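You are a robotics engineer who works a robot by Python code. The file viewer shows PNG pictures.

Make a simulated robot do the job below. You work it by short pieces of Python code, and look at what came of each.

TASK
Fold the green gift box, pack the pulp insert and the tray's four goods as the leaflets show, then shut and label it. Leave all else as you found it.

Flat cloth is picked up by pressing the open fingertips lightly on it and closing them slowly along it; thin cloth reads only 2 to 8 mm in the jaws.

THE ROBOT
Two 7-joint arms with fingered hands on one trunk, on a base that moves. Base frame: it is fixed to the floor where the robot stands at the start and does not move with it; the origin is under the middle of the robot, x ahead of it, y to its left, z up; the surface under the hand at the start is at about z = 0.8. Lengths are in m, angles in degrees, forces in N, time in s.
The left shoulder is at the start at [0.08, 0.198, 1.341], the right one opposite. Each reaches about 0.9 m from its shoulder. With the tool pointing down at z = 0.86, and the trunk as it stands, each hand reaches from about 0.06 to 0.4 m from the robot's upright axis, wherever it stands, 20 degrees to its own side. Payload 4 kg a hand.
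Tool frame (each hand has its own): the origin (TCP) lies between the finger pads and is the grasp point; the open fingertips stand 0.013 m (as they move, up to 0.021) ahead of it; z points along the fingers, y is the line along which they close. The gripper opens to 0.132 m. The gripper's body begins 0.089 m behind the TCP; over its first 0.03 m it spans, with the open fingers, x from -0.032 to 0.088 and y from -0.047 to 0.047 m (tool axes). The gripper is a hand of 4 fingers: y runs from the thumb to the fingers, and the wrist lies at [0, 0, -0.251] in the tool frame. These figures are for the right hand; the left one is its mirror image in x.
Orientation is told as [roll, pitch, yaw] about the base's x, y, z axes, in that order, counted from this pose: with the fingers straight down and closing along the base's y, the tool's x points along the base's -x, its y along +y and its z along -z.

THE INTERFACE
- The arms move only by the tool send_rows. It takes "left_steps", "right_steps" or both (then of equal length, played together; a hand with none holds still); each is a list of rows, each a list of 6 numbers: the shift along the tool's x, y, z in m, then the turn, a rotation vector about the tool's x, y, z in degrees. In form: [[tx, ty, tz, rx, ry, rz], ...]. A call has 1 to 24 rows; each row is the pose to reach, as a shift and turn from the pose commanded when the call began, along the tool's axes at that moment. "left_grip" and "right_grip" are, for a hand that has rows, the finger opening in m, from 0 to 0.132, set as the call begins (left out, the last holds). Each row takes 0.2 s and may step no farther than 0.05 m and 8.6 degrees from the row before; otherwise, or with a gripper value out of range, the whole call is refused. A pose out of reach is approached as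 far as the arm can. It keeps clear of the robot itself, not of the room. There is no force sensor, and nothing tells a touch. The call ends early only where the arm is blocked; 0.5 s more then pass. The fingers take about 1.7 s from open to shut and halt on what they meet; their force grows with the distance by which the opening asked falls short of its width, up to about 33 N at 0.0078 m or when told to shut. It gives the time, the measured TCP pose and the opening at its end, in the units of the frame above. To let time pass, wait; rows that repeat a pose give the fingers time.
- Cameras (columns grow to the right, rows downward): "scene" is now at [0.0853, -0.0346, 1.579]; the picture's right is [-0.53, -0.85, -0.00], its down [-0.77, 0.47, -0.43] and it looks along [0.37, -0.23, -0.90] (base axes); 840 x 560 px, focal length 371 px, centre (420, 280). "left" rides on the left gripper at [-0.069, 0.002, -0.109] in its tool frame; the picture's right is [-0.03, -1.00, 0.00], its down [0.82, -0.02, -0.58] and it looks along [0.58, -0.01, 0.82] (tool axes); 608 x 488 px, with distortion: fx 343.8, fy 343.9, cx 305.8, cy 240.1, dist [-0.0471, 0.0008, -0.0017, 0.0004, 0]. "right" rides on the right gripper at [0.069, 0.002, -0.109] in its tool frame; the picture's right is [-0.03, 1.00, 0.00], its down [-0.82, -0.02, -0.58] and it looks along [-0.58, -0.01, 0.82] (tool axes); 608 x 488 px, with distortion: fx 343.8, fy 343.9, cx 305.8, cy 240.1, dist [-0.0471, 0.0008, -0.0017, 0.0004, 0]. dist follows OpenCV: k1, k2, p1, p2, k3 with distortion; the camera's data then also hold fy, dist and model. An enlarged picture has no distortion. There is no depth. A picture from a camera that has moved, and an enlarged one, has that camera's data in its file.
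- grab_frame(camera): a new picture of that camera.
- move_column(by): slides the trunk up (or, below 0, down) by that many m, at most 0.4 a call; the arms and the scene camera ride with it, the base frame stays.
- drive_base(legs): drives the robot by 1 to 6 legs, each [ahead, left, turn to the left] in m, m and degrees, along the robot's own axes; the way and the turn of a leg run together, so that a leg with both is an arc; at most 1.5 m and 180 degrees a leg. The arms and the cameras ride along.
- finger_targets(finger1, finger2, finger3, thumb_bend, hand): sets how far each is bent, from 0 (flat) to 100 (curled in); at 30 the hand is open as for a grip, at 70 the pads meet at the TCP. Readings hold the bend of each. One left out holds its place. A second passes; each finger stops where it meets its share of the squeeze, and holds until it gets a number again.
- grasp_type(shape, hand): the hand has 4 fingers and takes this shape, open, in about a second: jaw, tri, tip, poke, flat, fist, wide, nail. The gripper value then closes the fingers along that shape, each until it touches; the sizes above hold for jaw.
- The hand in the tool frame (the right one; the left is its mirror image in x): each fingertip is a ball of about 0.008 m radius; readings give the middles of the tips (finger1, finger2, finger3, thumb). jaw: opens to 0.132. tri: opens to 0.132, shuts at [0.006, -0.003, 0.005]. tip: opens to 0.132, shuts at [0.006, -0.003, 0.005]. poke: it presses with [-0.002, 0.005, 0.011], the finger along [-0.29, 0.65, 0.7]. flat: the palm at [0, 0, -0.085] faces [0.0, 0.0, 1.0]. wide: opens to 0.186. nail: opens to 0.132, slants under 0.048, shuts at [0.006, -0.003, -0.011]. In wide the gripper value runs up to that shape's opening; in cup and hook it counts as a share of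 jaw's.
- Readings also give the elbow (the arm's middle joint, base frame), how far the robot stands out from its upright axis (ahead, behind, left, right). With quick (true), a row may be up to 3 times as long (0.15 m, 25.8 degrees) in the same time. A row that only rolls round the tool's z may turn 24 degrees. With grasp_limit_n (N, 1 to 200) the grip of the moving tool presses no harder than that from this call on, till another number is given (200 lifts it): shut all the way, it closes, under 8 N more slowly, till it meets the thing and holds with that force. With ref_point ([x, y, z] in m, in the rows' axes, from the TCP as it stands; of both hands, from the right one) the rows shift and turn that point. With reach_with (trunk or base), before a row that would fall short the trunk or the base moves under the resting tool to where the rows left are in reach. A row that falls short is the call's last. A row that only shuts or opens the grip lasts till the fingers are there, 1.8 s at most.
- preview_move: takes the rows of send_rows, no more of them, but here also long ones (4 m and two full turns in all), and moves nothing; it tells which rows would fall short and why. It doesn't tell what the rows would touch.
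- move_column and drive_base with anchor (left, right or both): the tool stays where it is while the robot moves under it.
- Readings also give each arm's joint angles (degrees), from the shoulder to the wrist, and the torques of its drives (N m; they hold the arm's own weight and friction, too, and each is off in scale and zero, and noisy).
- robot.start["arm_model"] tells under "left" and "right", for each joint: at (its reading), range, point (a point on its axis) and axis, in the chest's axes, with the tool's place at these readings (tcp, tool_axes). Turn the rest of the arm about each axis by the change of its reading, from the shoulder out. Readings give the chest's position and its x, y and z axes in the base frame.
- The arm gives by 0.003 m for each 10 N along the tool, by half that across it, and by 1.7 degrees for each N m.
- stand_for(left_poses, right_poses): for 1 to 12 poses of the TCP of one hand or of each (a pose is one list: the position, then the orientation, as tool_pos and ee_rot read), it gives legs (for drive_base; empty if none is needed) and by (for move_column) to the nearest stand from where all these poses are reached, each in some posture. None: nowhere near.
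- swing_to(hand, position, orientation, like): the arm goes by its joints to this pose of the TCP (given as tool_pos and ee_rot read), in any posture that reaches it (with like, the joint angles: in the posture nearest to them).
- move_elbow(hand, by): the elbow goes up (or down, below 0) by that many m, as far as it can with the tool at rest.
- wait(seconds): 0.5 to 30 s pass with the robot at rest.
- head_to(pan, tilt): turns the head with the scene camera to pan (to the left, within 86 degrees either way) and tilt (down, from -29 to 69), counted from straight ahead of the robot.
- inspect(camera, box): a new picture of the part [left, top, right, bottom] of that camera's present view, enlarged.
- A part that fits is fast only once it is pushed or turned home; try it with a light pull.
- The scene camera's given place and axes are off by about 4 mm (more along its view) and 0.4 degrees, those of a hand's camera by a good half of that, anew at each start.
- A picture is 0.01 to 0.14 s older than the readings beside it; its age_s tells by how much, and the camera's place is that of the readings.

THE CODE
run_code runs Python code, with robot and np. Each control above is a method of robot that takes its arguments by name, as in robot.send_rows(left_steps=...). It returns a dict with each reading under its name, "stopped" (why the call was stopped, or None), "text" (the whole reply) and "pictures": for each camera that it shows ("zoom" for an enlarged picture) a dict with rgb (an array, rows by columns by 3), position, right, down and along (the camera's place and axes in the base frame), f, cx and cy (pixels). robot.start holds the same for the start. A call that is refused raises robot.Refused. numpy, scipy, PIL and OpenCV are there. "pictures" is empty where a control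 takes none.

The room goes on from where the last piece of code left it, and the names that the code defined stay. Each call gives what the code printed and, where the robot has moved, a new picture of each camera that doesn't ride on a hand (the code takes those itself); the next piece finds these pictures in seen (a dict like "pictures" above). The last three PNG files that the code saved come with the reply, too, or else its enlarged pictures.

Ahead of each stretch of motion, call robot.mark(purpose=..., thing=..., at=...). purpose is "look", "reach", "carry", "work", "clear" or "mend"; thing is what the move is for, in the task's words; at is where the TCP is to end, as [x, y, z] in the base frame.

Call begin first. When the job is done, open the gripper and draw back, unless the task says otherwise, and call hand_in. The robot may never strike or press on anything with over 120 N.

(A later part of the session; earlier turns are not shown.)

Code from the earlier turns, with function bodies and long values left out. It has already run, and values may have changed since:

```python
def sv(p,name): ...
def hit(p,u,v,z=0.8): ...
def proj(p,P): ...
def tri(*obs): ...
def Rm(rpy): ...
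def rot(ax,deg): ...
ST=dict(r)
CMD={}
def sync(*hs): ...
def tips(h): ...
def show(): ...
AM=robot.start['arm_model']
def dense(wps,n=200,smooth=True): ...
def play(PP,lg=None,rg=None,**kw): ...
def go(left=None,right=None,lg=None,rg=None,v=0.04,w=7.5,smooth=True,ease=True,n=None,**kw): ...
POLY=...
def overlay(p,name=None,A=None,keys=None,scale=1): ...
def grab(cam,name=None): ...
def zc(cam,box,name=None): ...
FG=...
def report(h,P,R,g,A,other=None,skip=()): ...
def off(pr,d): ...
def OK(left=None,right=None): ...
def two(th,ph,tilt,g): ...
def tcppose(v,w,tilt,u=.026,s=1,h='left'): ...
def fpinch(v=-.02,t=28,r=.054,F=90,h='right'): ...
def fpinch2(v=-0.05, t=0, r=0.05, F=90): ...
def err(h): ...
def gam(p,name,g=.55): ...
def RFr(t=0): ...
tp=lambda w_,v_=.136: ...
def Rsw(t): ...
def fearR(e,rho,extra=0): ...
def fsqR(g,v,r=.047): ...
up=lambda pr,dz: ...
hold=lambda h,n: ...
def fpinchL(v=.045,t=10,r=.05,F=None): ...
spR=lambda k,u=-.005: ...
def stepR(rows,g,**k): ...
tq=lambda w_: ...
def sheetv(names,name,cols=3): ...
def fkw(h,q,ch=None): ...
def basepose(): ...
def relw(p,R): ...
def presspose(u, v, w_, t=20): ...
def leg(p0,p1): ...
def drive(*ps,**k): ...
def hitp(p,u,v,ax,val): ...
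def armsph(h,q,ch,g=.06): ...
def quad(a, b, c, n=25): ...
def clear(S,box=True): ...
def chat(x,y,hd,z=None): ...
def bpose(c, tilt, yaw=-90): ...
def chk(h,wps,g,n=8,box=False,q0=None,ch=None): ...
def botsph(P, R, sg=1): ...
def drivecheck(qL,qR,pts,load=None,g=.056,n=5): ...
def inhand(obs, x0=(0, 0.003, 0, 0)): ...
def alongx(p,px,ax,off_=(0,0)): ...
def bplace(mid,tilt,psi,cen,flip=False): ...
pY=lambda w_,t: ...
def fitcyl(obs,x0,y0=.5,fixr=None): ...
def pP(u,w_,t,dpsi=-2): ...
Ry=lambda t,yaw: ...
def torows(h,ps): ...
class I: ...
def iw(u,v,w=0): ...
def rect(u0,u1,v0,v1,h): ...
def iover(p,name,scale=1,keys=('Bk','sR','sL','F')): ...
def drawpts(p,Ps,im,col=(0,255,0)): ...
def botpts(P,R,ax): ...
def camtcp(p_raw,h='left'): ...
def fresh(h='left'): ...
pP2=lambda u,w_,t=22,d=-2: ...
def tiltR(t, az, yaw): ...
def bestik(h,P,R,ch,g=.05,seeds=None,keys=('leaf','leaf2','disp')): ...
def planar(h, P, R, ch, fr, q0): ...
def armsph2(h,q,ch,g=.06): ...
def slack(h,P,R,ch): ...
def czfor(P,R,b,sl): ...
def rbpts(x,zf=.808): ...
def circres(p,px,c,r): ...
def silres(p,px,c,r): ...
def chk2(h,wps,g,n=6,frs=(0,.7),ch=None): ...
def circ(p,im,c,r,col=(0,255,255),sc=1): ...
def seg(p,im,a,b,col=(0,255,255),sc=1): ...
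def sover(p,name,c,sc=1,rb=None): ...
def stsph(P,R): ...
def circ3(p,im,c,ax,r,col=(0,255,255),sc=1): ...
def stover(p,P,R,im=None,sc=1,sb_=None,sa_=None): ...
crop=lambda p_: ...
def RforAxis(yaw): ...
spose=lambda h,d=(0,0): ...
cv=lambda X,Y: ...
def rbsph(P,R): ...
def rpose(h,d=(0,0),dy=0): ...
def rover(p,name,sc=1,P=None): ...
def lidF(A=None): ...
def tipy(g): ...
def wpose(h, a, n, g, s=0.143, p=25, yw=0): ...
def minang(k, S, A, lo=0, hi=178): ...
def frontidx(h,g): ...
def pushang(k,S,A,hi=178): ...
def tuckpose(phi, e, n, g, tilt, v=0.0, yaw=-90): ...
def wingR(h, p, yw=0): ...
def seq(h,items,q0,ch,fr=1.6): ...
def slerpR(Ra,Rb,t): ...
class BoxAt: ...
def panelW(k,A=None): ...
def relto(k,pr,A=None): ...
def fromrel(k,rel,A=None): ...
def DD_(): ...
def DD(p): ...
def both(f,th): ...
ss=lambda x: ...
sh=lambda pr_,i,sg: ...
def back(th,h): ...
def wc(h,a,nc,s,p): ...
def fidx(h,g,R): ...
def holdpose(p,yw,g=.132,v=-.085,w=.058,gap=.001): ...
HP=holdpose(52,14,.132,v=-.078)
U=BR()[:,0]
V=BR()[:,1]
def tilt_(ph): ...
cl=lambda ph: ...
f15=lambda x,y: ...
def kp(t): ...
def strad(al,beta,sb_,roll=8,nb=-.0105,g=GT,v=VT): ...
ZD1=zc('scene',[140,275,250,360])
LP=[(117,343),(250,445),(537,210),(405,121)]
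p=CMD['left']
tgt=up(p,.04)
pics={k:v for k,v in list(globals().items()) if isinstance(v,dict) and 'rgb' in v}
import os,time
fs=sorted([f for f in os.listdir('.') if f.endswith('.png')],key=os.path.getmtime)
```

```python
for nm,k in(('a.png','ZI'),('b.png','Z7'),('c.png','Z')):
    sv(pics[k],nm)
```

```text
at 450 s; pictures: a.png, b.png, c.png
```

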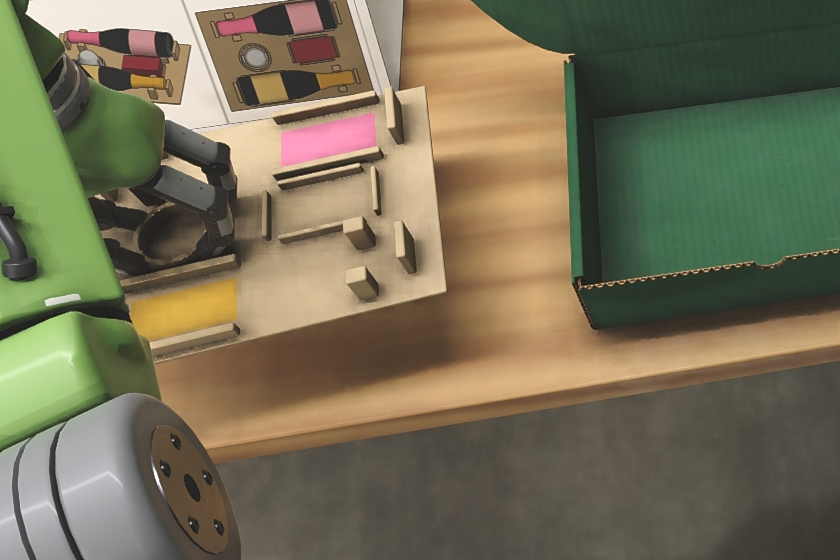

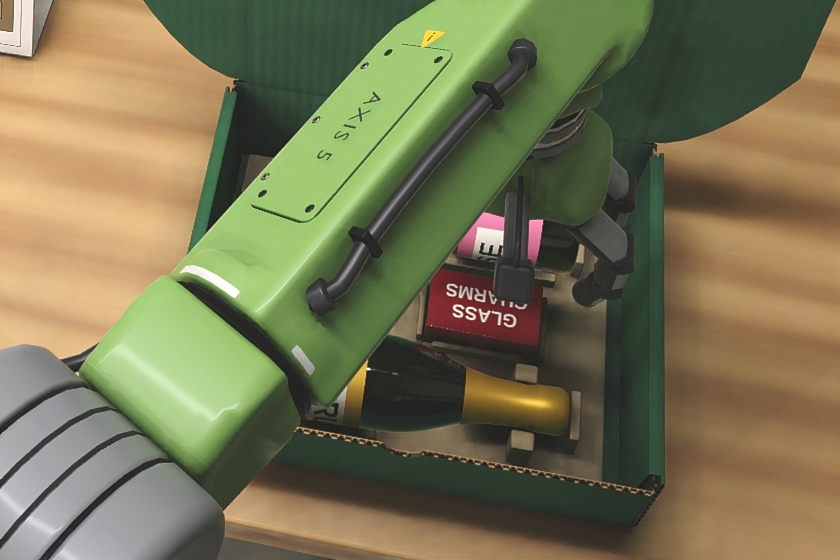

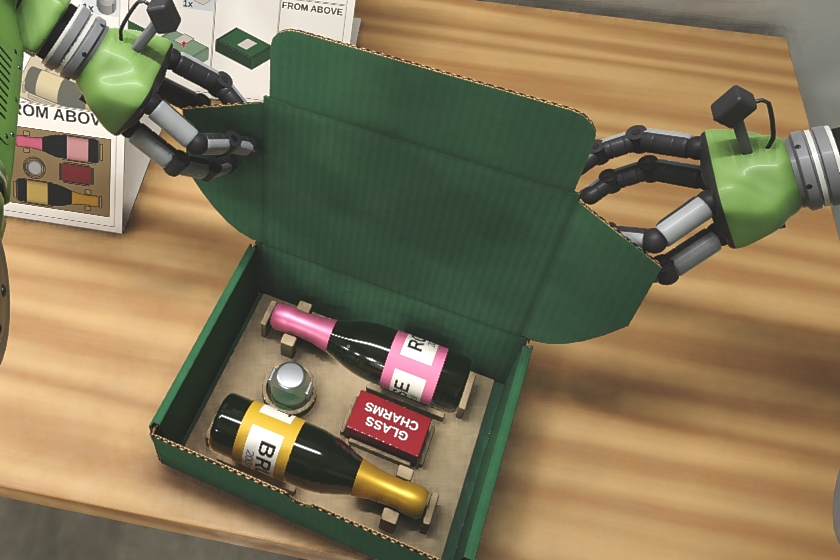

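```python
print(AM['left']['range'],AM['right']['range'])
AZ=-21.1;dL=np.array([np.cos(np.radians(AZ)),np.sin(np.radians(AZ)),0]);
LE=np.array([.3415,.316,.875])
def RH(pitch,az,yaw=-90): return rot('z',az)@Ry(90-pitch,yaw)
print(RH(10,AZ).round(2))
qL=np.array(ST['left_joint angles'],float)
def track(h,wps,ch,fr,q,n=12,pr=True,g=.03):
    P,Rs=dense(wps,n+1)
    for i in range(len(P)):
        q,e=planar(h,P[i],Rs[i].as_matrix(),ch,fr,q)
        if pr and i%3==0: print('  ',P[i].round(3),'e%.3f'%e,q.round(0),'slack %.3f'%slack(h,P[i],Rs[i].as_matrix(),ch))
    return q
o0,Rb0=basepose()
for bx,by,bh in[(-.22,-.15,0),(-.25,-.05,0),(-.22,-.2,15),(-.2,-.3,30),(-.3,-.1,0)]:
    ch=chat(bx,by,bh);D=rot('z',bh)@Rb0.T
    st=(np.array([bx,by,0])+D@(CMD['left'][0]-o0),D@CMD['left'][1])
    G=(LE+dL*.013,RH(10,AZ));print(bx,by,bh)
    for fr in(0,.7):
        track('left',[st,(off(G,.06)[0]+[0,0,.02],G[1]),G],ch,fr,qL)
```

```text
[[-107.0, 107.0], [-66.0, 124.0], [-26.0, 95.0], [2.0, 147.0], [-164.0, 164.0], [-164.0, 164.0], [-172.0, 172.0]] [[-107.0, 107.0], [-66.0, 124.0], [-26.0, 95.0], [2.0, 147.0], [-164.0, 164.0], [-164.0, 164.0], [-172.0, 172.0]]
[[ 0.36  0.16  0.92]
 [ 0.93 -0.06 -0.35]
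 [-0.    0.98 -0.17]]
-0.22 -0.15 0
   [ 0.192 -0.206  0.937] e0.002 [ -38.   -4.   49.   75.   72. -163.  114.] slack 0.206
   [0.199 0.073 0.936] e0.000 [  10.   -7.   -0.  138.   63. -141.   46.] slack 0.347
   [0.222 0.241 0.93 ] e0.000 [  51.   -3.   -0.  121.   78. -117.   -8.] slack 0.268
   [0.261 0.319 0.918] e0.000 [  62.    8.   -0.   92.   96. -102.  -42.] slack 0.148
   [0.354 0.311 0.875] e0.000 [ 53.  21.  -0.  54. 109. -86. -77.] slack 0.042
   [ 0.192 -0.206  0.937] e0.000 [ -38.   -5.   51.   73.   71. -162.  113.] slack 0.206
   [0.199 0.073 0.936] e0.000 [  10.  -50.   68.   97.   45. -113.   27.] slack 0.347
   [0.222 0.241 0.93 ] e0.000 [  51.  -35.   59.   84.   72. -104.  -22.] slack 0.268
   [0.261 0.319 0.918] e0.000 [ 62. -12.  43.  62.  95. -98. -50.] slack 0.148
   [0.354 0.311 0.875] e0.000 [ 53.  12.  24.  34. 110. -85. -82.] slack 0.042
-0.25 -0.05 0
   [ 0.162 -0.106  0.937] e0.002 [ -38.   -4.   49.   75.   72. -163.  114.] slack 0.206
   [0.173 0.125 0.936] e0.000 [  -1.   -7.    0.  138.   57. -138.   53.] slack 0.348
   [0.205 0.261 0.929] e0.000 [  37.  -11.   -0.  129.   67. -106.   -5.] slack 0.304
   [0.256 0.323 0.917] e0.000 [ 50.  -3.  -0. 104.  88. -89. -41.] slack 0.195
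   [0.354 0.311 0.875] e0.000 [ 41.  10.  -0.  70. 104. -71. -76.] slack 0.079
   [ 0.162 -0.106  0.937] e0.000 [ -38.   -5.   51.   73.   71. -162.  113.] slack 0.206
   [0.173 0.125 0.936] e0.000 [  -1.  -51.   68.   97.   40. -111.   36.] slack 0.348
   [0.205 0.261 0.929] e0.000 [ 37. -48.  63.  90.  62. -91. -19.] slack 0.304
   [0.256 0.323 0.917] e0.000 [ 50. -28.  50.  71.  88. -84. -51.] slack 0.195
   [0.354 0.311 0.875] e0.000 [ 41.  -3.  32.  46. 107. -71. -83.] slack 0.079
-0.22 -0.2 15
   [ 0.193 -0.147  0.937] e0.002 [ -38.   -4.   49.   75.   72. -163.  114.] slack 0.206
   [0.2   0.104 0.936] e0.000 [   4.    3.   -0.  126.   62. -138.   48.] slack 0.291
   [0.223 0.253 0.929] e0.000 [  33.    7.   -0.  109.   72. -109.   -5.] slack 0.216
   [0.262 0.321 0.917] e0.000 [ 43.  18.  -0.  78.  92. -93. -46.] slack 0.103
   [0.354 0.311 0.875] e0.003 [ 36.  48.  -7.  16. 114. -81. -98.] slack -0.005
   [ 0.193 -0.147  0.937] e0.000 [ -38.   -5.   51.   73.   71. -162.  113.] slack 0.206
   [0.2   0.104 0.936] e0.000 [   4.  -32.   61.   87.   48. -117.   33.] slack 0.291
   [0.223 0.253 0.929] e0.000 [ 33. -20.  52.  75.  67. -98. -15.] slack 0.216
   [0.262 0.321 0.917] e0.000 [ 43.   2.  36.  52.  92. -90. -52.] slack 0.103
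   [0.354 0.311 0.875] e0.003 [ 36.  47.  -3.  12. 115. -81. -99.] slack -0.005
-0.2 -0.3 30
   [ 0.185 -0.142  0.937] e0.002 [ -38.   -4.   49.   75.   72. -163.  114.] slack 0.206
   [0.193 0.107 0.936] e0.000 [   1.   13.   -0.  113.   61. -134.   45.] slack 0.233
   [0.218 0.254 0.929] e0.000 [  23.   21.   -0.   89.   70. -103.   -8.] slack 0.139
   [0.26  0.322 0.917] e0.000 [ 30.  40.  -0.  42.  93. -86. -60.] slack 0.021
   [0.354 0.311 0.875] e0.063 [ 22.  55. -12.  19. 107. -72. -95.] slack -0.086
   [ 0.185 -0.142  0.937] e0.000 [ -38.   -5.   51.   73.   71. -162.  113.] slack 0.206
   [0.193 0.107 0.936] e0.000 [   1.  -15.   54.   78.   51. -118.   33.] slack 0.233
   [0.218 0.254 0.929] e0.000 [ 23.   2.  42.  60.  67. -95. -16.] slack 0.139
   [0.26  0.322 0.917] e0.000 [ 30.  35.  18.  25.  94. -84. -65.] slack 0.021
   [0.354 0.311 0.875] e0.063 [ 22.  55. -11.  18. 107. -72. -95.] slack -0.086
-0.3 -0.1 0
   [ 0.112 -0.156  0.937] e0.002 [ -38.   -4.   49.   75.   72. -163.  114.] slack 0.206
   [0.128 0.099 0.936] e0.000 [   4.   -6.   -0.  137.   60. -139.   50.] slack 0.342
   [0.173 0.251 0.929] e0.000 [  41.   -4.   -0.  123.   70. -109.   -5.] slack 0.273
   [0.241 0.321 0.917] e0.000 [ 50.   7.  -0.  93.  88. -89. -42.] slack 0.152
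   [0.354 0.311 0.875] e0.000 [ 41.  26.  -0.  47. 108. -71. -85.] slack 0.029
   [ 0.112 -0.156  0.937] e0.000 [ -38.   -5.   51.   73.   71. -162.  113.] slack 0.206
   [0.128 0.099 0.936] e0.000 [   4.  -49.   67.   96.   43. -113.   32.] slack 0.342
   [0.173 0.251 0.929] e0.000 [ 41. -37.  59.  85.  65. -96. -18.] slack 0.273
   [0.241 0.321 0.917] e0.000 [ 50. -14.  44.  63.  88. -85. -51.] slack 0.152
   [0.354 0.311 0.875] e0.000 [ 41.  19.  20.  29. 110. -71. -90.] slack 0.029
at 450 s; pictures: none, as the robot has not moved
```

```python
print({k:np.round(v,3).tolist() for k,v in FG.items()} if False else {k:FG[k][0] for k in FG})
BL=(-.23,-.08,0.)
G=(LE+dL*.008,RH(10,AZ))
pre=(G[0]-dL*.075+[0,0,.085],RH(18,AZ))
prel=(pre[0]-np.array([BL[0],BL[1],0]),pre[1]);print(prel[0])
Lw=[(np.array([.37,-.37,.985]),Ry(12,-88)),(np.array([.45,-.22,1.0]),rot('z',-3)@Ry(33,-90)),(np.array([.46,-.05,.99]),rot('z',-12)@Ry(55,-90)),relw(*prel)]
Rpk=relw([.53,-.24,1.0],rot('x',12)@Rm([0,0,-87.3]))
Rw=[(HP[0]-V*.045+U*.006+[0,0,.015],HP[1]),(HP[0]-V*.095-U*.016+[0,0,.055],HP[1]),(np.array([.50,-.59,.975]),slerpR(HP[1],Rpk[1],.55)),Rpk]
print(Rpk[1][:,2])
chk2('left',Lw,.05,n=10);chk2('right',Rw,.1,n=8)
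print(OK(left=Lw,right=Rw))
P,Rs=dense([CMD['right']]+Rw,12)
for i in range(12): print(report('right',P[i],Rs[i].as_matrix(),max(.132-.02*i,.01),{'lid':90}),end=' ')
P,Rs=dense([CMD['left']]+Lw,12)
for i in range(12): print(report('left',P[i],Rs[i].as_matrix(),.1,{'lid':90}),end=' ')
```

```text
{0.0: (0.008, 0.0045), 0.05: (0.033, 0.005), 0.08: (0.048, 0.005), 0.132: (0.074, 0.005)}
[0.509  0.4201 0.96  ]
[ 0.0022  0.2079 -0.9781]
[ 0.318 -0.419  0.937] slack 0.210  | e0.002 0.404 0.427 | e0.000 0.404 0.427 [ -38.   -6.   51.   73.   72. -163.  114.]
[ 0.353 -0.389  0.975] slack 0.234  | e0.002 0.373 0.404 | e0.000 0.374 0.405 [ -34.   -7.   55.   77.   68. -163.  108.]
[ 0.385 -0.351  0.989] slack 0.254  | e0.002 0.332 0.376 | e0.000 0.332 0.377 [ -29.  -11.   57.   81.   54. -150.   89.]
[ 0.417 -0.303  0.996] slack 0.271  | e0.000 0.281 0.348 | e0.000 0.281 0.348 [ -22.  -16.   59.   84.   42. -135.   69.]
[ 0.443 -0.251  0.999] slack 0.286  | e0.000 0.231 0.329 | e0.000 0.231 0.329 [ -13.  -21.   61.   87.   36. -121.   51.]
[ 0.452 -0.199  1.   ] slack 0.304  | e0.000 0.192 0.323 | e0.000 0.192 0.323 [  -4.  -29.   63.   90.   33. -106.   34.]
[ 0.457 -0.143  0.998] slack 0.311  | e0.000 0.163 0.321 | e0.000 0.163 0.321 [  9. -35.  63.  91.  38. -93.  15.]
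[ 0.459 -0.088  0.994] slack 0.298  | e0.000 0.148 0.320 | e0.000 0.148 0.320 [ 22. -36.  62.  89.  49. -84.  -5.]
[ 0.459 -0.037  0.988] slack 0.268  | e0.000 0.148 0.321 | e0.000 0.148 0.321 [ 34. -32.  59.  84.  64. -82. -23.]
[0.445 0.011 0.976] slack 0.226  | e0.000 0.152 0.332 | e0.000 0.152 0.332 [ 46. -26.  53.  76.  83. -86. -40.]
[0.42  0.056 0.96 ] slack 0.173  | e0.000 0.160 0.344 | e0.000 0.160 0.344 [ 57. -17.  47.  67. 100. -96. -51.]
[ 0.578 -0.465  0.853] slack 0.014  | e0.000 0.371 0.211 | e0.000 0.371 0.211 [  5.  43.  15.  21.  67. -93.  25.]
[ 0.588 -0.507  0.867] slack 0.006  | e0.000 0.413 0.245 | e0.000 0.413 0.245 [  9.  52.   9.  13.  67. -92.  19.]
[ 0.578 -0.546  0.893] slack 0.018  | e0.000 0.454 0.289 | e0.000 0.454 0.289 [  13.   44.   16.   23.   71. -105.   27.]
[ 0.561 -0.567  0.919] slack 0.040  | e0.000 0.480 0.319 | e0.000 0.480 0.319 [  15.   37.   23.   33.   75. -117.   36.]
[ 0.54  -0.578  0.943] slack 0.065  | e0.000 0.499 0.341 | e0.000 0.499 0.341 [  15.   31.   29.   41.   79. -129.   45.]
[ 0.517 -0.585  0.964] slack 0.092  | e0.000 0.507 0.362 | e0.000 0.507 0.362 [  14.   25.   34.   49.   84. -142.   55.]
[ 0.491 -0.592  0.98 ] slack 0.119  | e0.001 0.515 0.384 | e0.000 0.515 0.384 [  14.   20.   39.   55.   91. -156.   66.]
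[ 0.464 -0.599  0.992] slack 0.148  | e0.001 0.525 0.406 | e0.001 0.525 0.407 [  13.   11.   54.   51.   92. -163.   69.]
[ 0.434 -0.605  1.   ] slack 0.179  | e0.002 0.535 0.430 | e0.002 0.535 0.430 [  12.   -0.   71.   46.   87. -163.   65.]
every row is in reach
True
{'Bk': (0.003, (0.159, -0.123), 36), 'lid': (0.009, (0.168, -0.138), 39), 'wR': (0.01, (0.169, -0.145), 38), 'eBR': (0.005, (0.177, -0.119), 39), 'sR': (0.004, (0.12, -0.216), 39), 'iR': (0.008, (0.119, -0.244), 38)} {} {} {} {} {} {} {} {} {} {} {} {} {} {} {} {} {} {} {} {} {} {} {}
at 450 s; pictures: scene
```

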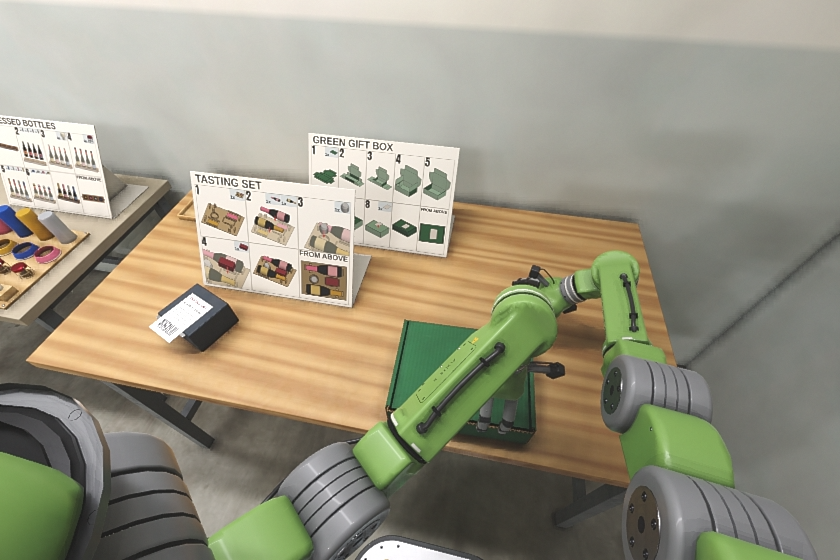

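```python
Rpk=relw([.56,-.25,.99],rot('x',16)@Ry(14,-87.3))
Rw=[(HP[0]-V*.045+U*.006+[0,0,.015],HP[1]),(HP[0]-V*.095-U*.016+[0,0,.055],HP[1]),(np.array([.52,-.595,.965]),slerpR(HP[1],Rpk[1],.55)),Rpk]
chk2('right',Rw,.1,n=4)
if OK(left=Lw,right=Rw):
    robot.mark(purpose='reach',thing='label',at=G[0].round(3).tolist())
    r=go(left=Lw,right=Rw,lg=.034,rg=.012,v=.04,w=7)
    show()
    if not r['stopped']:
        drivecheck(np.array(ST['left_joint angles']),np.array(ST['right_joint angles']),[BL],g=.034)
        z=zc('scene',[340,280,600,470],'z.png');ZBc=z;overlay(z,'zo.png',A={'lid':90},keys=['lid','F','sL','sR'])
```

```text
[ 0.578 -0.465  0.853] slack 0.014  | e0.000 0.371 0.211 | e0.000 0.371 0.211 [  5.  43.  15.  21.  67. -93.  25.]
[ 0.581 -0.539  0.888] slack 0.016  | e0.000 0.447 0.281 | e0.000 0.447 0.281 [  13.   46.   15.   21.   70. -103.   26.]
[ 0.55  -0.578  0.935] slack 0.064  | e0.000 0.494 0.336 | e0.000 0.494 0.336 [  15.   30.   29.   41.   76. -122.   40.]
[ 0.514 -0.598  0.969] slack 0.126  | e0.000 0.521 0.378 | e0.000 0.521 0.378 [  16.   16.   40.   57.   78. -136.   48.]
[ 0.464 -0.615  0.99 ] slack 0.198  | e0.001 0.543 0.423 | e0.000 0.543 0.424 [  16.    2.   50.   71.   79. -146.   52.]
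every row is in reach
left [0.4218 0.058  0.9592] [71.9, 0.1, -111.8] grip 0.0342 err [ 0.0018  0.0022 -0.0008] q [56.7, -11.2, 33.8, 76.2, 99.8, -97.4, -48.1]
right [ 0.4641 -0.6131  0.9895] [14.8, 15.4, -87.7] grip 0.0124 err [ 0.0001  0.0018 -0.0005] q [15.9, -7.1, 69.6, 53.9, 69.6, -134.1, 40.0]
base [-0.0934, -0.359, -0.6] chest [-0.0912, -0.3572, 1.3321] stopped None t 454.2
(-0.23, -0.08, 0.0) {'Ldisp': 0.027, 'Rbox': 0.08}
at 454 s; pictures: scene, z.png, zo.png
```

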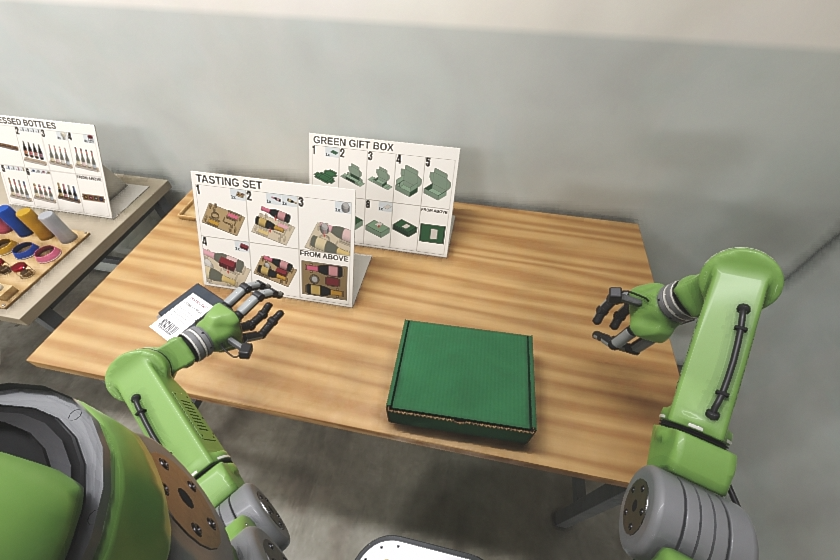

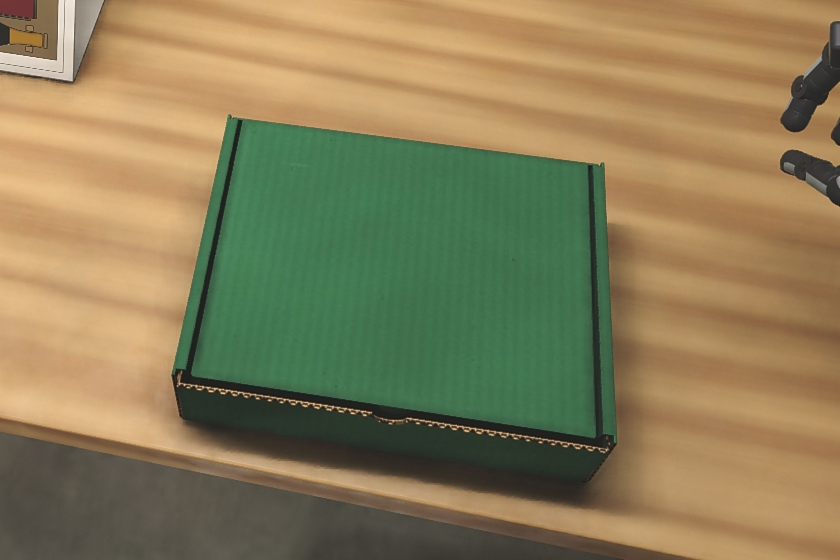

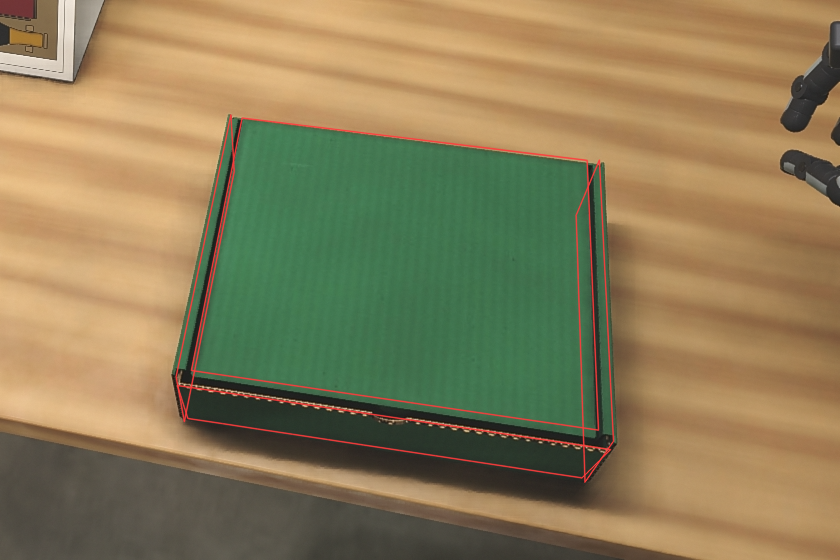

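```python
robot.mark(purpose='reach',thing='label',at=G[0].round(3).tolist())
r=drive(BL);sync();show()
l=fresh('left');sv(l,'l.png');PLa=l
s=grab('scene')
uv=proj(s,[[.39,.29,.87]])[0];print(uv)
ZD2=zc('scene',[int(uv[0]-66),int(uv[1]-44),int(uv[0]+66),int(uv[1]+44)],'z.png')
```

```text
left [0.2801 0.3429 0.9587] [72.0, 0.0, -111.2] grip 0.0342 err [0. 0. 0.] q [56.7, -11.2, 33.8, 76.2, 99.9, -97.4, -48.2]
right [ 0.3292 -0.3291  0.9906] [14.8, 15.3, -87.0] grip 0.0124 err [0. 0. 0.] q [15.9, -7.0, 69.5, 53.8, 69.5, -134.0, 39.9]
base [-0.2344, -0.0798, -0.1] chest [-0.2288, -0.0779, 1.3331] stopped None t 456.9
[322.7566 291.3481]
at 457 s; pictures: scene, l.png, z.png
```

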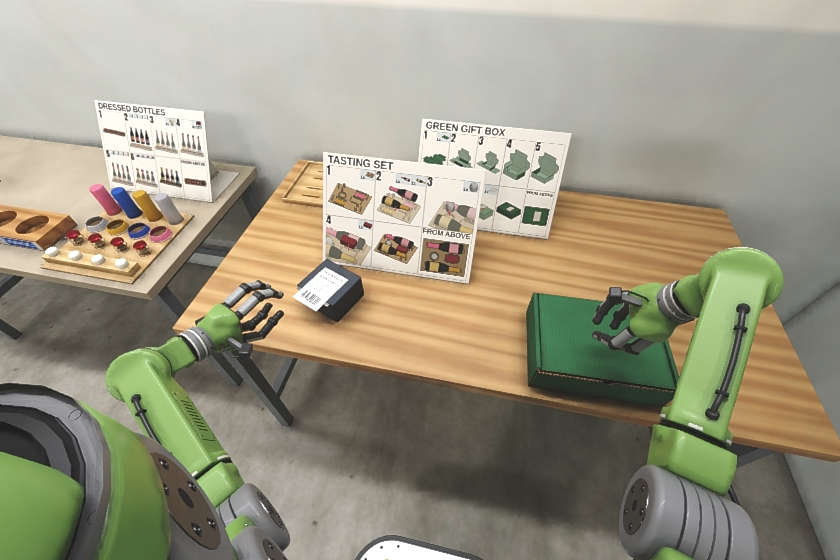

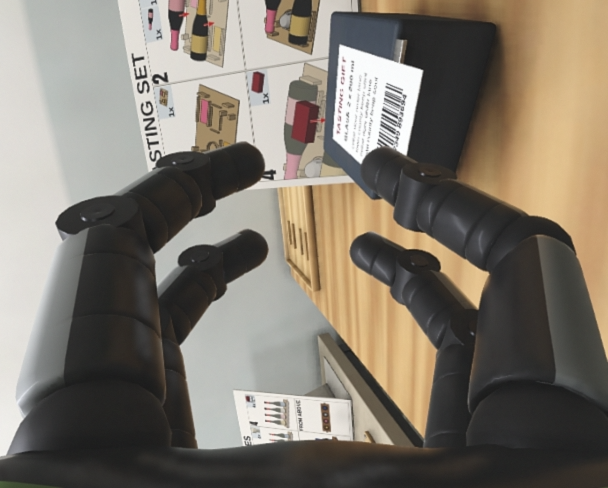

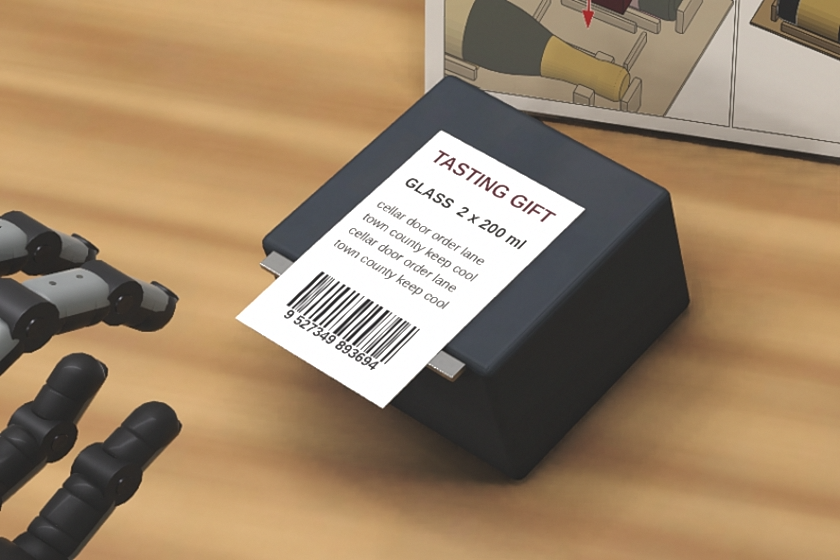

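```python
ZLa=zc('left',[290,10,500,178],'zl.png')
c2=[(235,318),(384,408),(585,208),(440,130)]
for a,b in zip(LP,c2): print(tri((ZD1,*a),(ZD2,*b)))
```

```text
(array([0.3545, 0.351 , 0.8759]), [0.0004, 0.0004])
(array([0.3263, 0.2795, 0.877 ]), [0.0, 0.0])
(array([0.4329, 0.2384, 0.877 ]), [0.0001, 0.0001])
(array([0.4616, 0.3102, 0.8754]), [0.0003, 0.0003])
at 457 s; pictures: zl.png
```

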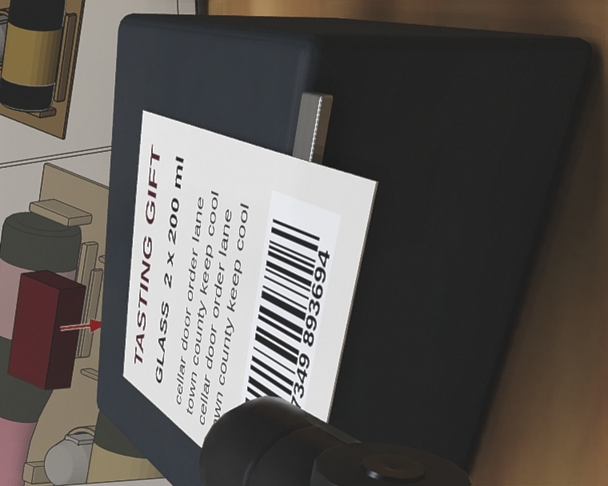

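```python
cl={1:(378,182),2:(143,110),3:(122,375)}
for k,v in cl.items(): print(k,tri((ZD2,*c2[k]),(ZLa,*v)),tri((ZD1,*LP[k]),(ZLa,*v)))
print('peel',tri((ZD2,453,377),(ZLa,324,95)),tri((ZD2,466,364),(ZLa,302,92)))
print('disp',tri((ZD2,488,370),(ZLa,316,36)),tri((ZD2,520,478),(ZLa,592,40)))
for z_ in(.872,.874,.876):
    print(z_,[hit(ZLa,*v,z_).round(4) for v in cl.values()],[hit(ZD2,*v,z_).round(4) for v in c2])
print(tips('left'),ST['left_fingertips'])
print(FG)
```

```text
1 (array([0.3291, 0.2817, 0.8729]), [0.0003, 0.0003]) (array([0.3277, 0.2821, 0.8741]), [0.0001, 0.0001])
2 (array([0.4351, 0.2397, 0.8743]), [0.0001, 0.0001]) (array([0.4339, 0.24  , 0.8749]), [0.0, 0.0])
3 (array([0.4618, 0.3103, 0.8755]), [0.0001, 0.0001]) (array([0.4615, 0.3101, 0.8755]), [0.0002, 0.0002])
peel (array([0.3475, 0.2616, 0.8728]), [0.0, 0.0]) (array([0.354 , 0.2589, 0.8735]), [0.0003, 0.0003])
disp (array([0.353 , 0.2497, 0.8717]), [0.0008, 0.0008]) (array([0.352 , 0.2497, 0.8016]), [0.0004, 0.0004])
0.872 [array([0.3308, 0.2816, 0.872 ]), array([0.4405, 0.2382, 0.872 ]), array([0.4706, 0.31  , 0.872 ])] [array([0.3575, 0.3535, 0.872 ]), array([0.3294, 0.2819, 0.872 ]), array([0.4369, 0.2406, 0.872 ]), array([0.4647, 0.3122, 0.872 ])]
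0.874 [array([0.328 , 0.2821, 0.874 ]), array([0.436 , 0.2395, 0.874 ]), array([0.4655, 0.3102, 0.874 ])] [array([0.3562, 0.3524, 0.874 ]), array([0.3282, 0.2809, 0.874 ]), array([0.4353, 0.2398, 0.874 ]), array([0.4631, 0.3111, 0.874 ])]
0.876 [array([0.3252, 0.2827, 0.876 ]), array([0.4314, 0.2407, 0.876 ]), array([0.4604, 0.3103, 0.876 ])] [array([0.3549, 0.3512, 0.876 ]), array([0.3269, 0.2799, 0.876 ]), array([0.4338, 0.2389, 0.876 ]), array([0.4615, 0.3101, 0.876 ])]
[[0.2836 0.3215 0.9816]
 [0.2973 0.3558 0.9809]
 [0.2829 0.3612 0.9342]
 [0.2706 0.3273 0.9342]] [[-0.0185, 0.0251, 0.0046], [0.0185, 0.0245, 0.0051], [0.0182, -0.0247, 0.0049], [-0.0179, -0.0244, 0.0057]]
{0.0: [(0.008, 0.0045), (0.022, -0.017), (0.038, -0.047), (0.036, -0.092)], 0.05: [(0.033, 0.005), (0.042, -0.018), (0.049, -0.048), (0.036, -0.092)], 0.08: [(0.048, 0.005), (0.052, -0.019), (0.055, -0.049), (0.036, -0.092)], 0.132: [(0.074, 0.005), (0.068, -0.021), (0.059, -0.051), (0.036, -0.092)]}
at 457 s; pictures: none, as the robot has not moved
```

```python
AZ=-21.2;dL=np.array([np.cos(np.radians(AZ)),np.sin(np.radians(AZ)),0]);LE=np.array([.342,.3168,.874])
G=(LE+dL*.0065+[0,0,.0005],RH(6,AZ))
Lw=[(G[0]-dL*.06+[0,0,.028],RH(10,AZ)),(G[0]-dL*.038+[0,0,.005],G[1]),(G[0]-dL*.02+[0,0,.001],G[1]),G]
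chk2('left',Lw,.034,n=4)
if OK(left=Lw):
    robot.mark(purpose='reach',thing='label',at=G[0].round(3).tolist())
    go(left=Lw,v=.017,w=5)
    l=fresh('left');sv(l,'l.png');PLb=l;show()
    ZLb=zc('left',[230,110,400,290],'zl.png')
    z=zc('scene',[int(uv[0]-66),int(uv[1]-44),int(uv[0]+66),int(uv[1]+44)],'z.png')
    print((tips('left')-LE)@np.c_[dL,np.cross([0,0,1],dL),[0,0,1]])
```

```text
[0.28  0.343 0.959] slack 0.170  | e0.000 0.281 0.516 | e0.000 0.281 0.516 [ 56. -17.  46.  66.  99. -95. -52.]
[0.284 0.34  0.928] slack 0.140  | e0.000 0.264 0.503 | e0.000 0.264 0.503 [ 56. -14.  42.  60. 104. -92. -62.]
[0.292 0.336 0.902] slack 0.109  | e0.000 0.245 0.488 | e0.000 0.245 0.488 [ 55. -11.  37.  53. 109. -89. -71.]
[0.312 0.329 0.88 ] slack 0.078  | e0.000 0.219 0.462 | e0.000 0.219 0.462 [ 53.  -5.  32.  45. 114. -86. -81.]
[0.348 0.314 0.874] slack 0.065  | e0.000 0.183 0.423 | e0.000 0.183 0.423 [ 47.  -0.  29.  42. 114. -80. -86.]
every row is in reach
left [0.3464 0.3141 0.8745] [np.float64(84.014426921512), np.float64(0.13207969937881636), np.float64(-111.40031853681415)] grip 0.0342 err [-0.0016 -0.0004 -0.    ] q [47.7, 4.9, 15.2, 54.0, 113.1, -80.6, -81.9]
right [ 0.3286 -0.3291  0.9882] [14.8, 15.4, -87.0] grip 0.0124 err [-0.0006  0.     -0.0024] q [15.9, -7.1, 69.6, 53.9, 69.6, -134.1, 39.9]
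base [-0.2344, -0.0799, -0.1] chest [-0.2271, -0.0787, 1.3317] stopped None t 459.2
[[ 0.0122 -0.0195  0.0249]
 [ 0.0128  0.0175  0.0244]
 [ 0.0075  0.0173 -0.0245]
 [ 0.0082 -0.0188 -0.0244]]
at 459 s; pictures: scene, l.png, zl.png, z.png
```

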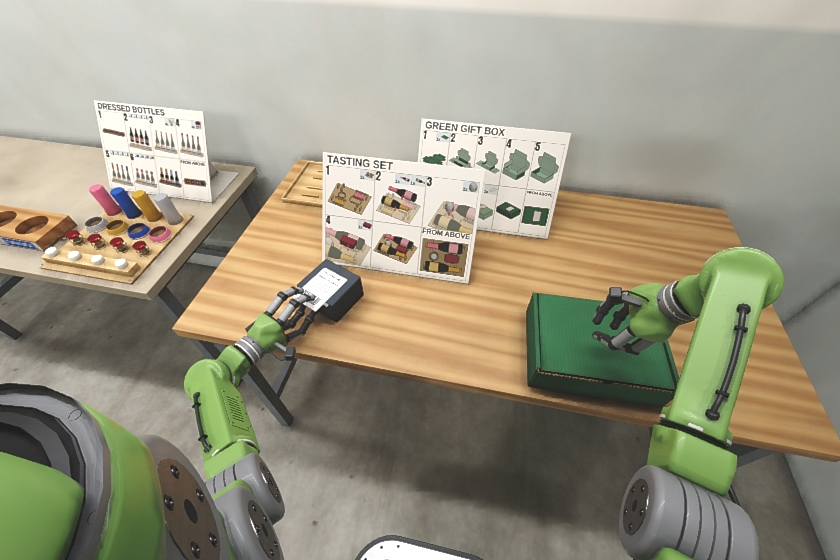

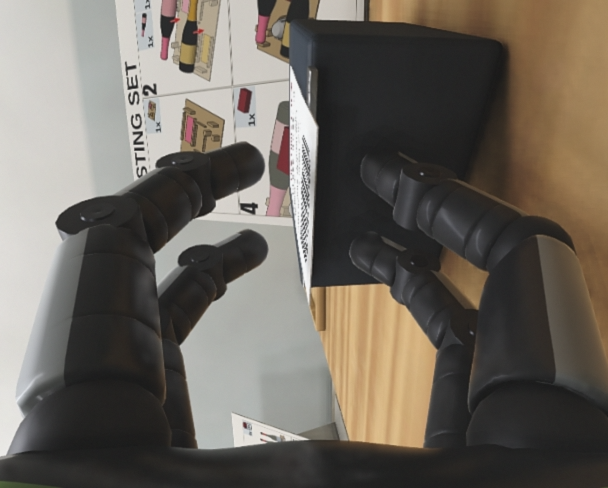

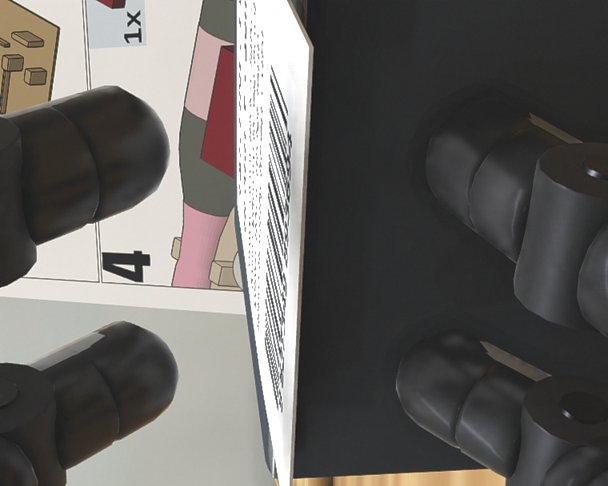

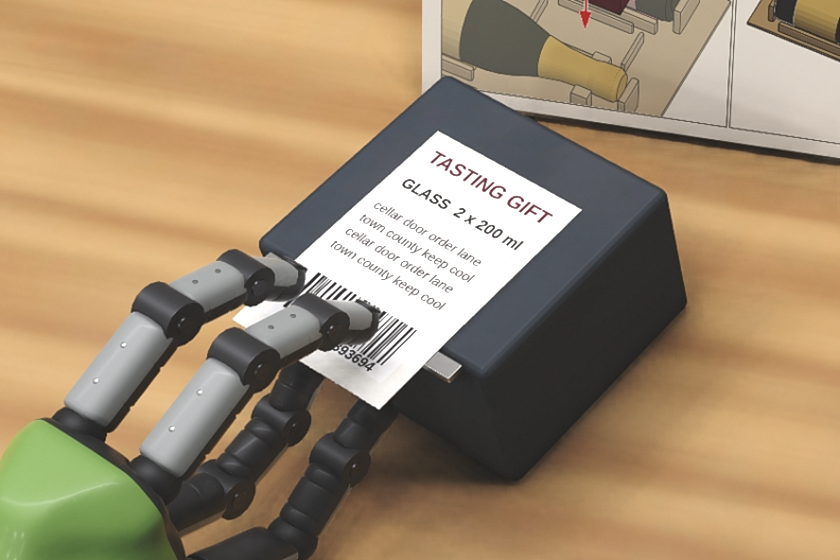

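```python
robot.mark(purpose='reach',thing='label',at=G[0].round(3).tolist())
r=play({'left':hold('left',1)},lg=0.,grasp_limit_n=10)
l=fresh('left');sv(l,'l.png');show()
ZLc=zc('left',[200,40,420,320],'zl.png')
z=zc('scene',[int(uv[0]-66),int(uv[1]-44),int(uv[0]+66),int(uv[1]+44)],'z.png');print(ST['left_fingertips'])
```

```text
left [0.3478 0.3148 0.8758] [np.float64(84.00487953266357), np.float64(-0.013946827096964574), np.float64(-111.39505535343052)] grip 0.0001 err [-0.0002  0.0003  0.0013] q [47.7, 4.9, 15.3, 54.0, 113.1, -80.6, -81.8]
right [ 0.3286 -0.3292  0.9881] [14.8, 15.4, -87.0] grip 0.0124 err [-0.0006 -0.0001 -0.0025] q [15.9, -7.0, 69.6, 53.9, 69.5, -134.0, 39.9]
base [-0.2344, -0.0799, -0.1] chest [-0.2273, -0.0788, 1.3318] stopped None t 460.9
[[-0.0179, 0.0055, 0.0068], [0.0182, 0.0067, 0.0053], [0.0184, -0.0056, 0.004], [-0.0187, -0.0074, 0.005]]
at 461 s; pictures: scene, l.png, zl.png, z.png
```

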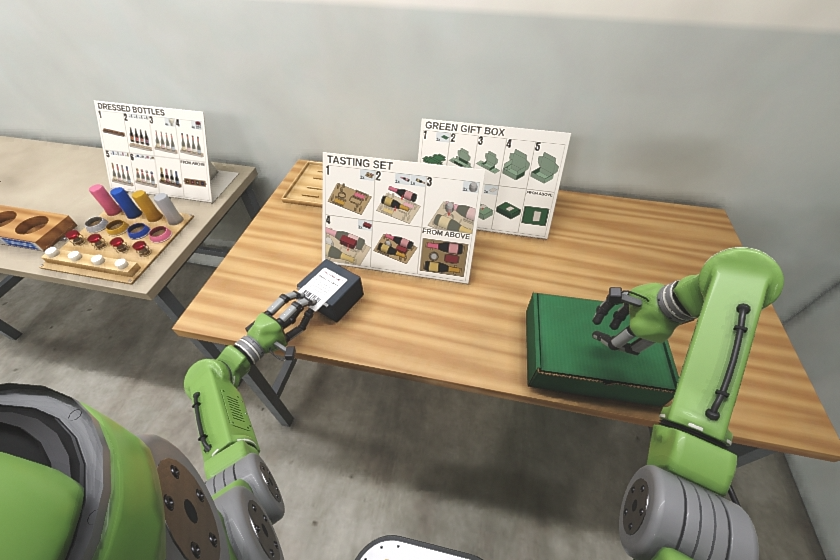

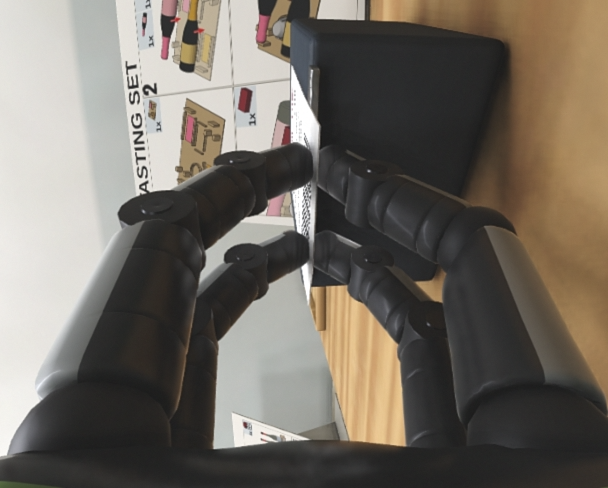

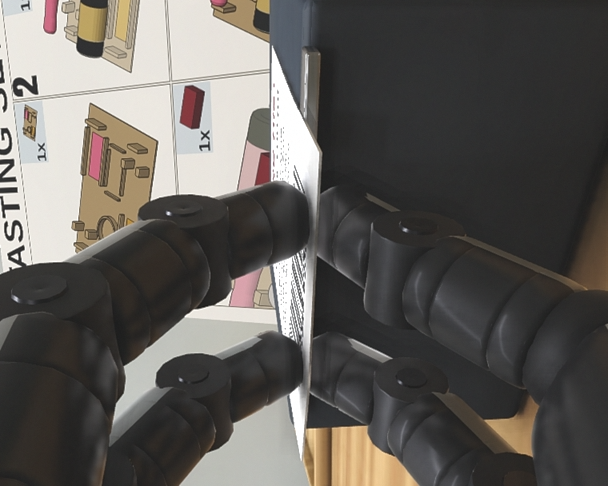

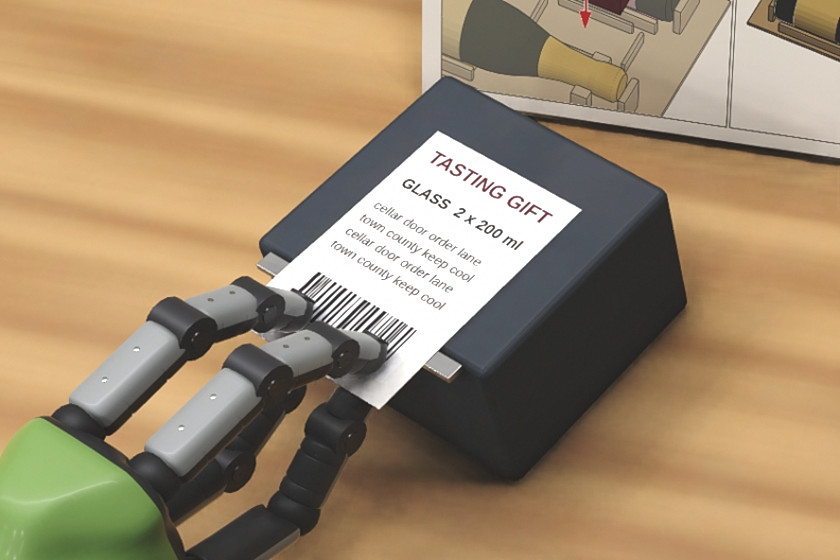

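```python
t1=(G[0]-dL*.03+[0,0,.005],G[1])
robot.mark(purpose='work',thing='label',at=t1[0].round(3).tolist())
go(left=[t1],v=.007)
l=fresh('left');sv(l,'l.png');show()
z=zc('scene',[int(uv[0]-66),int(uv[1]-44),int(uv[0]+66),int(uv[1]+44)],'z.png')
```

```text
left [0.321  0.3225 0.8791] [np.float64(83.98448086603355), np.float64(0.00966905769014858), np.float64(-111.42558915334597)] grip 0.0001 err [ 0.0009 -0.0028 -0.0004] q [51.6, 1.8, 16.9, 57.1, 113.3, -85.4, -78.4]
right [ 0.3291 -0.3294  0.9879] [14.8, 15.4, -87.0] grip 0.0124 err [-0.0001 -0.0003 -0.0027] q [15.9, -7.1, 69.7, 53.9, 69.6, -134.1, 40.0]
base [-0.2343, -0.0799, -0.1] chest [-0.2265, -0.0776, 1.3338] stopped None t 462.5
at 462 s; pictures: scene, l.png, z.png
```

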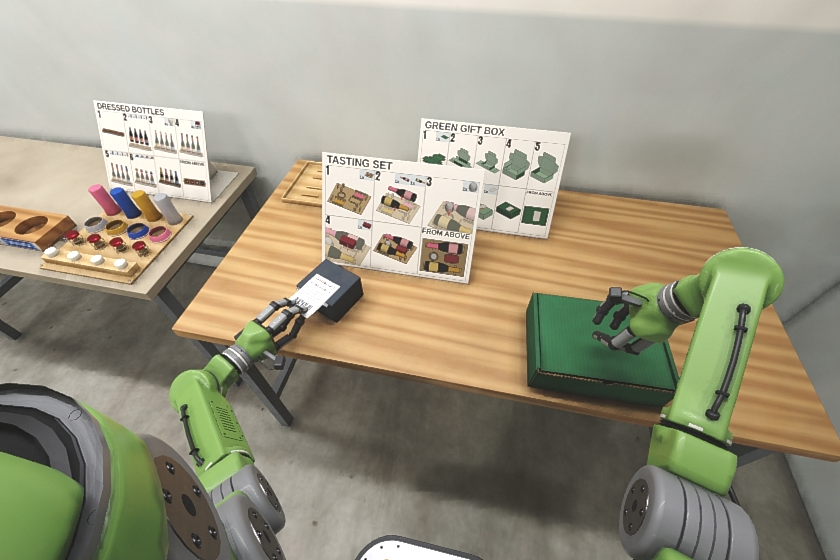

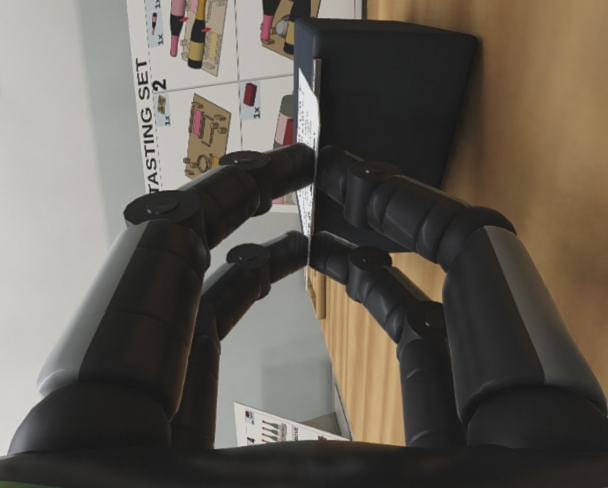

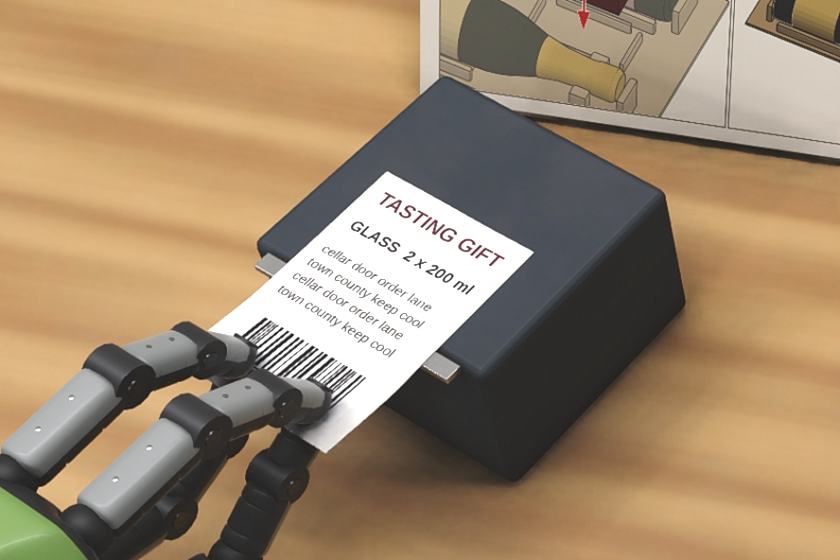

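```python
t2=(G[0]-dL*.112+[0,0,.016],G[1])
chk2('left',[t2],0,n=2)
if OK(left=[t2]):
    robot.mark(purpose='work',thing='label',at=t2[0].round(3).tolist())
    go(left=[t2],v=.012)
    l=fresh('left');sv(l,'l.png');show()
    z=zc('scene',[int(uv[0]-90),int(uv[1]-40),int(uv[0]+60),int(uv[1]+60)],'z.png')
```

```text
[0.32  0.325 0.88 ] slack 0.076  | e0.000 0.214 0.454 | e0.000 0.214 0.454 [ 52.  -4.  31.  45. 114. -85. -82.]
[0.282 0.34  0.885] slack 0.087  | e0.000 0.252 0.496 | e0.000 0.252 0.496 [ 58.  -7.  33.  48. 115. -93. -78.]
[0.244 0.355 0.89 ] slack 0.095  | e0.000 0.291 0.537 | e0.000 0.291 0.537 [  64.  -10.   35.   50.  117. -101.  -73.]
every row is in reach
left [0.2433 0.3555 0.8915] [np.float64(83.96974413024073), np.float64(-0.04688652119959405), np.float64(-111.35749970853894)] grip 0.0001 err [-0.0004  0.0005  0.001 ] q [64.2, -3.4, 19.9, 61.8, 116.7, -101.6, -69.6]
right [ 0.3285 -0.3291  0.9882] [14.8, 15.4, -87.0] grip 0.0124 err [-0.0007  0.     -0.0024] q [15.9, -7.0, 69.5, 53.8, 69.5, -134.0, 39.9]
base [-0.2344, -0.0799, -0.1] chest [-0.2289, -0.0785, 1.3329] stopped None t 464.4
at 464 s; pictures: scene, l.png, z.png
```

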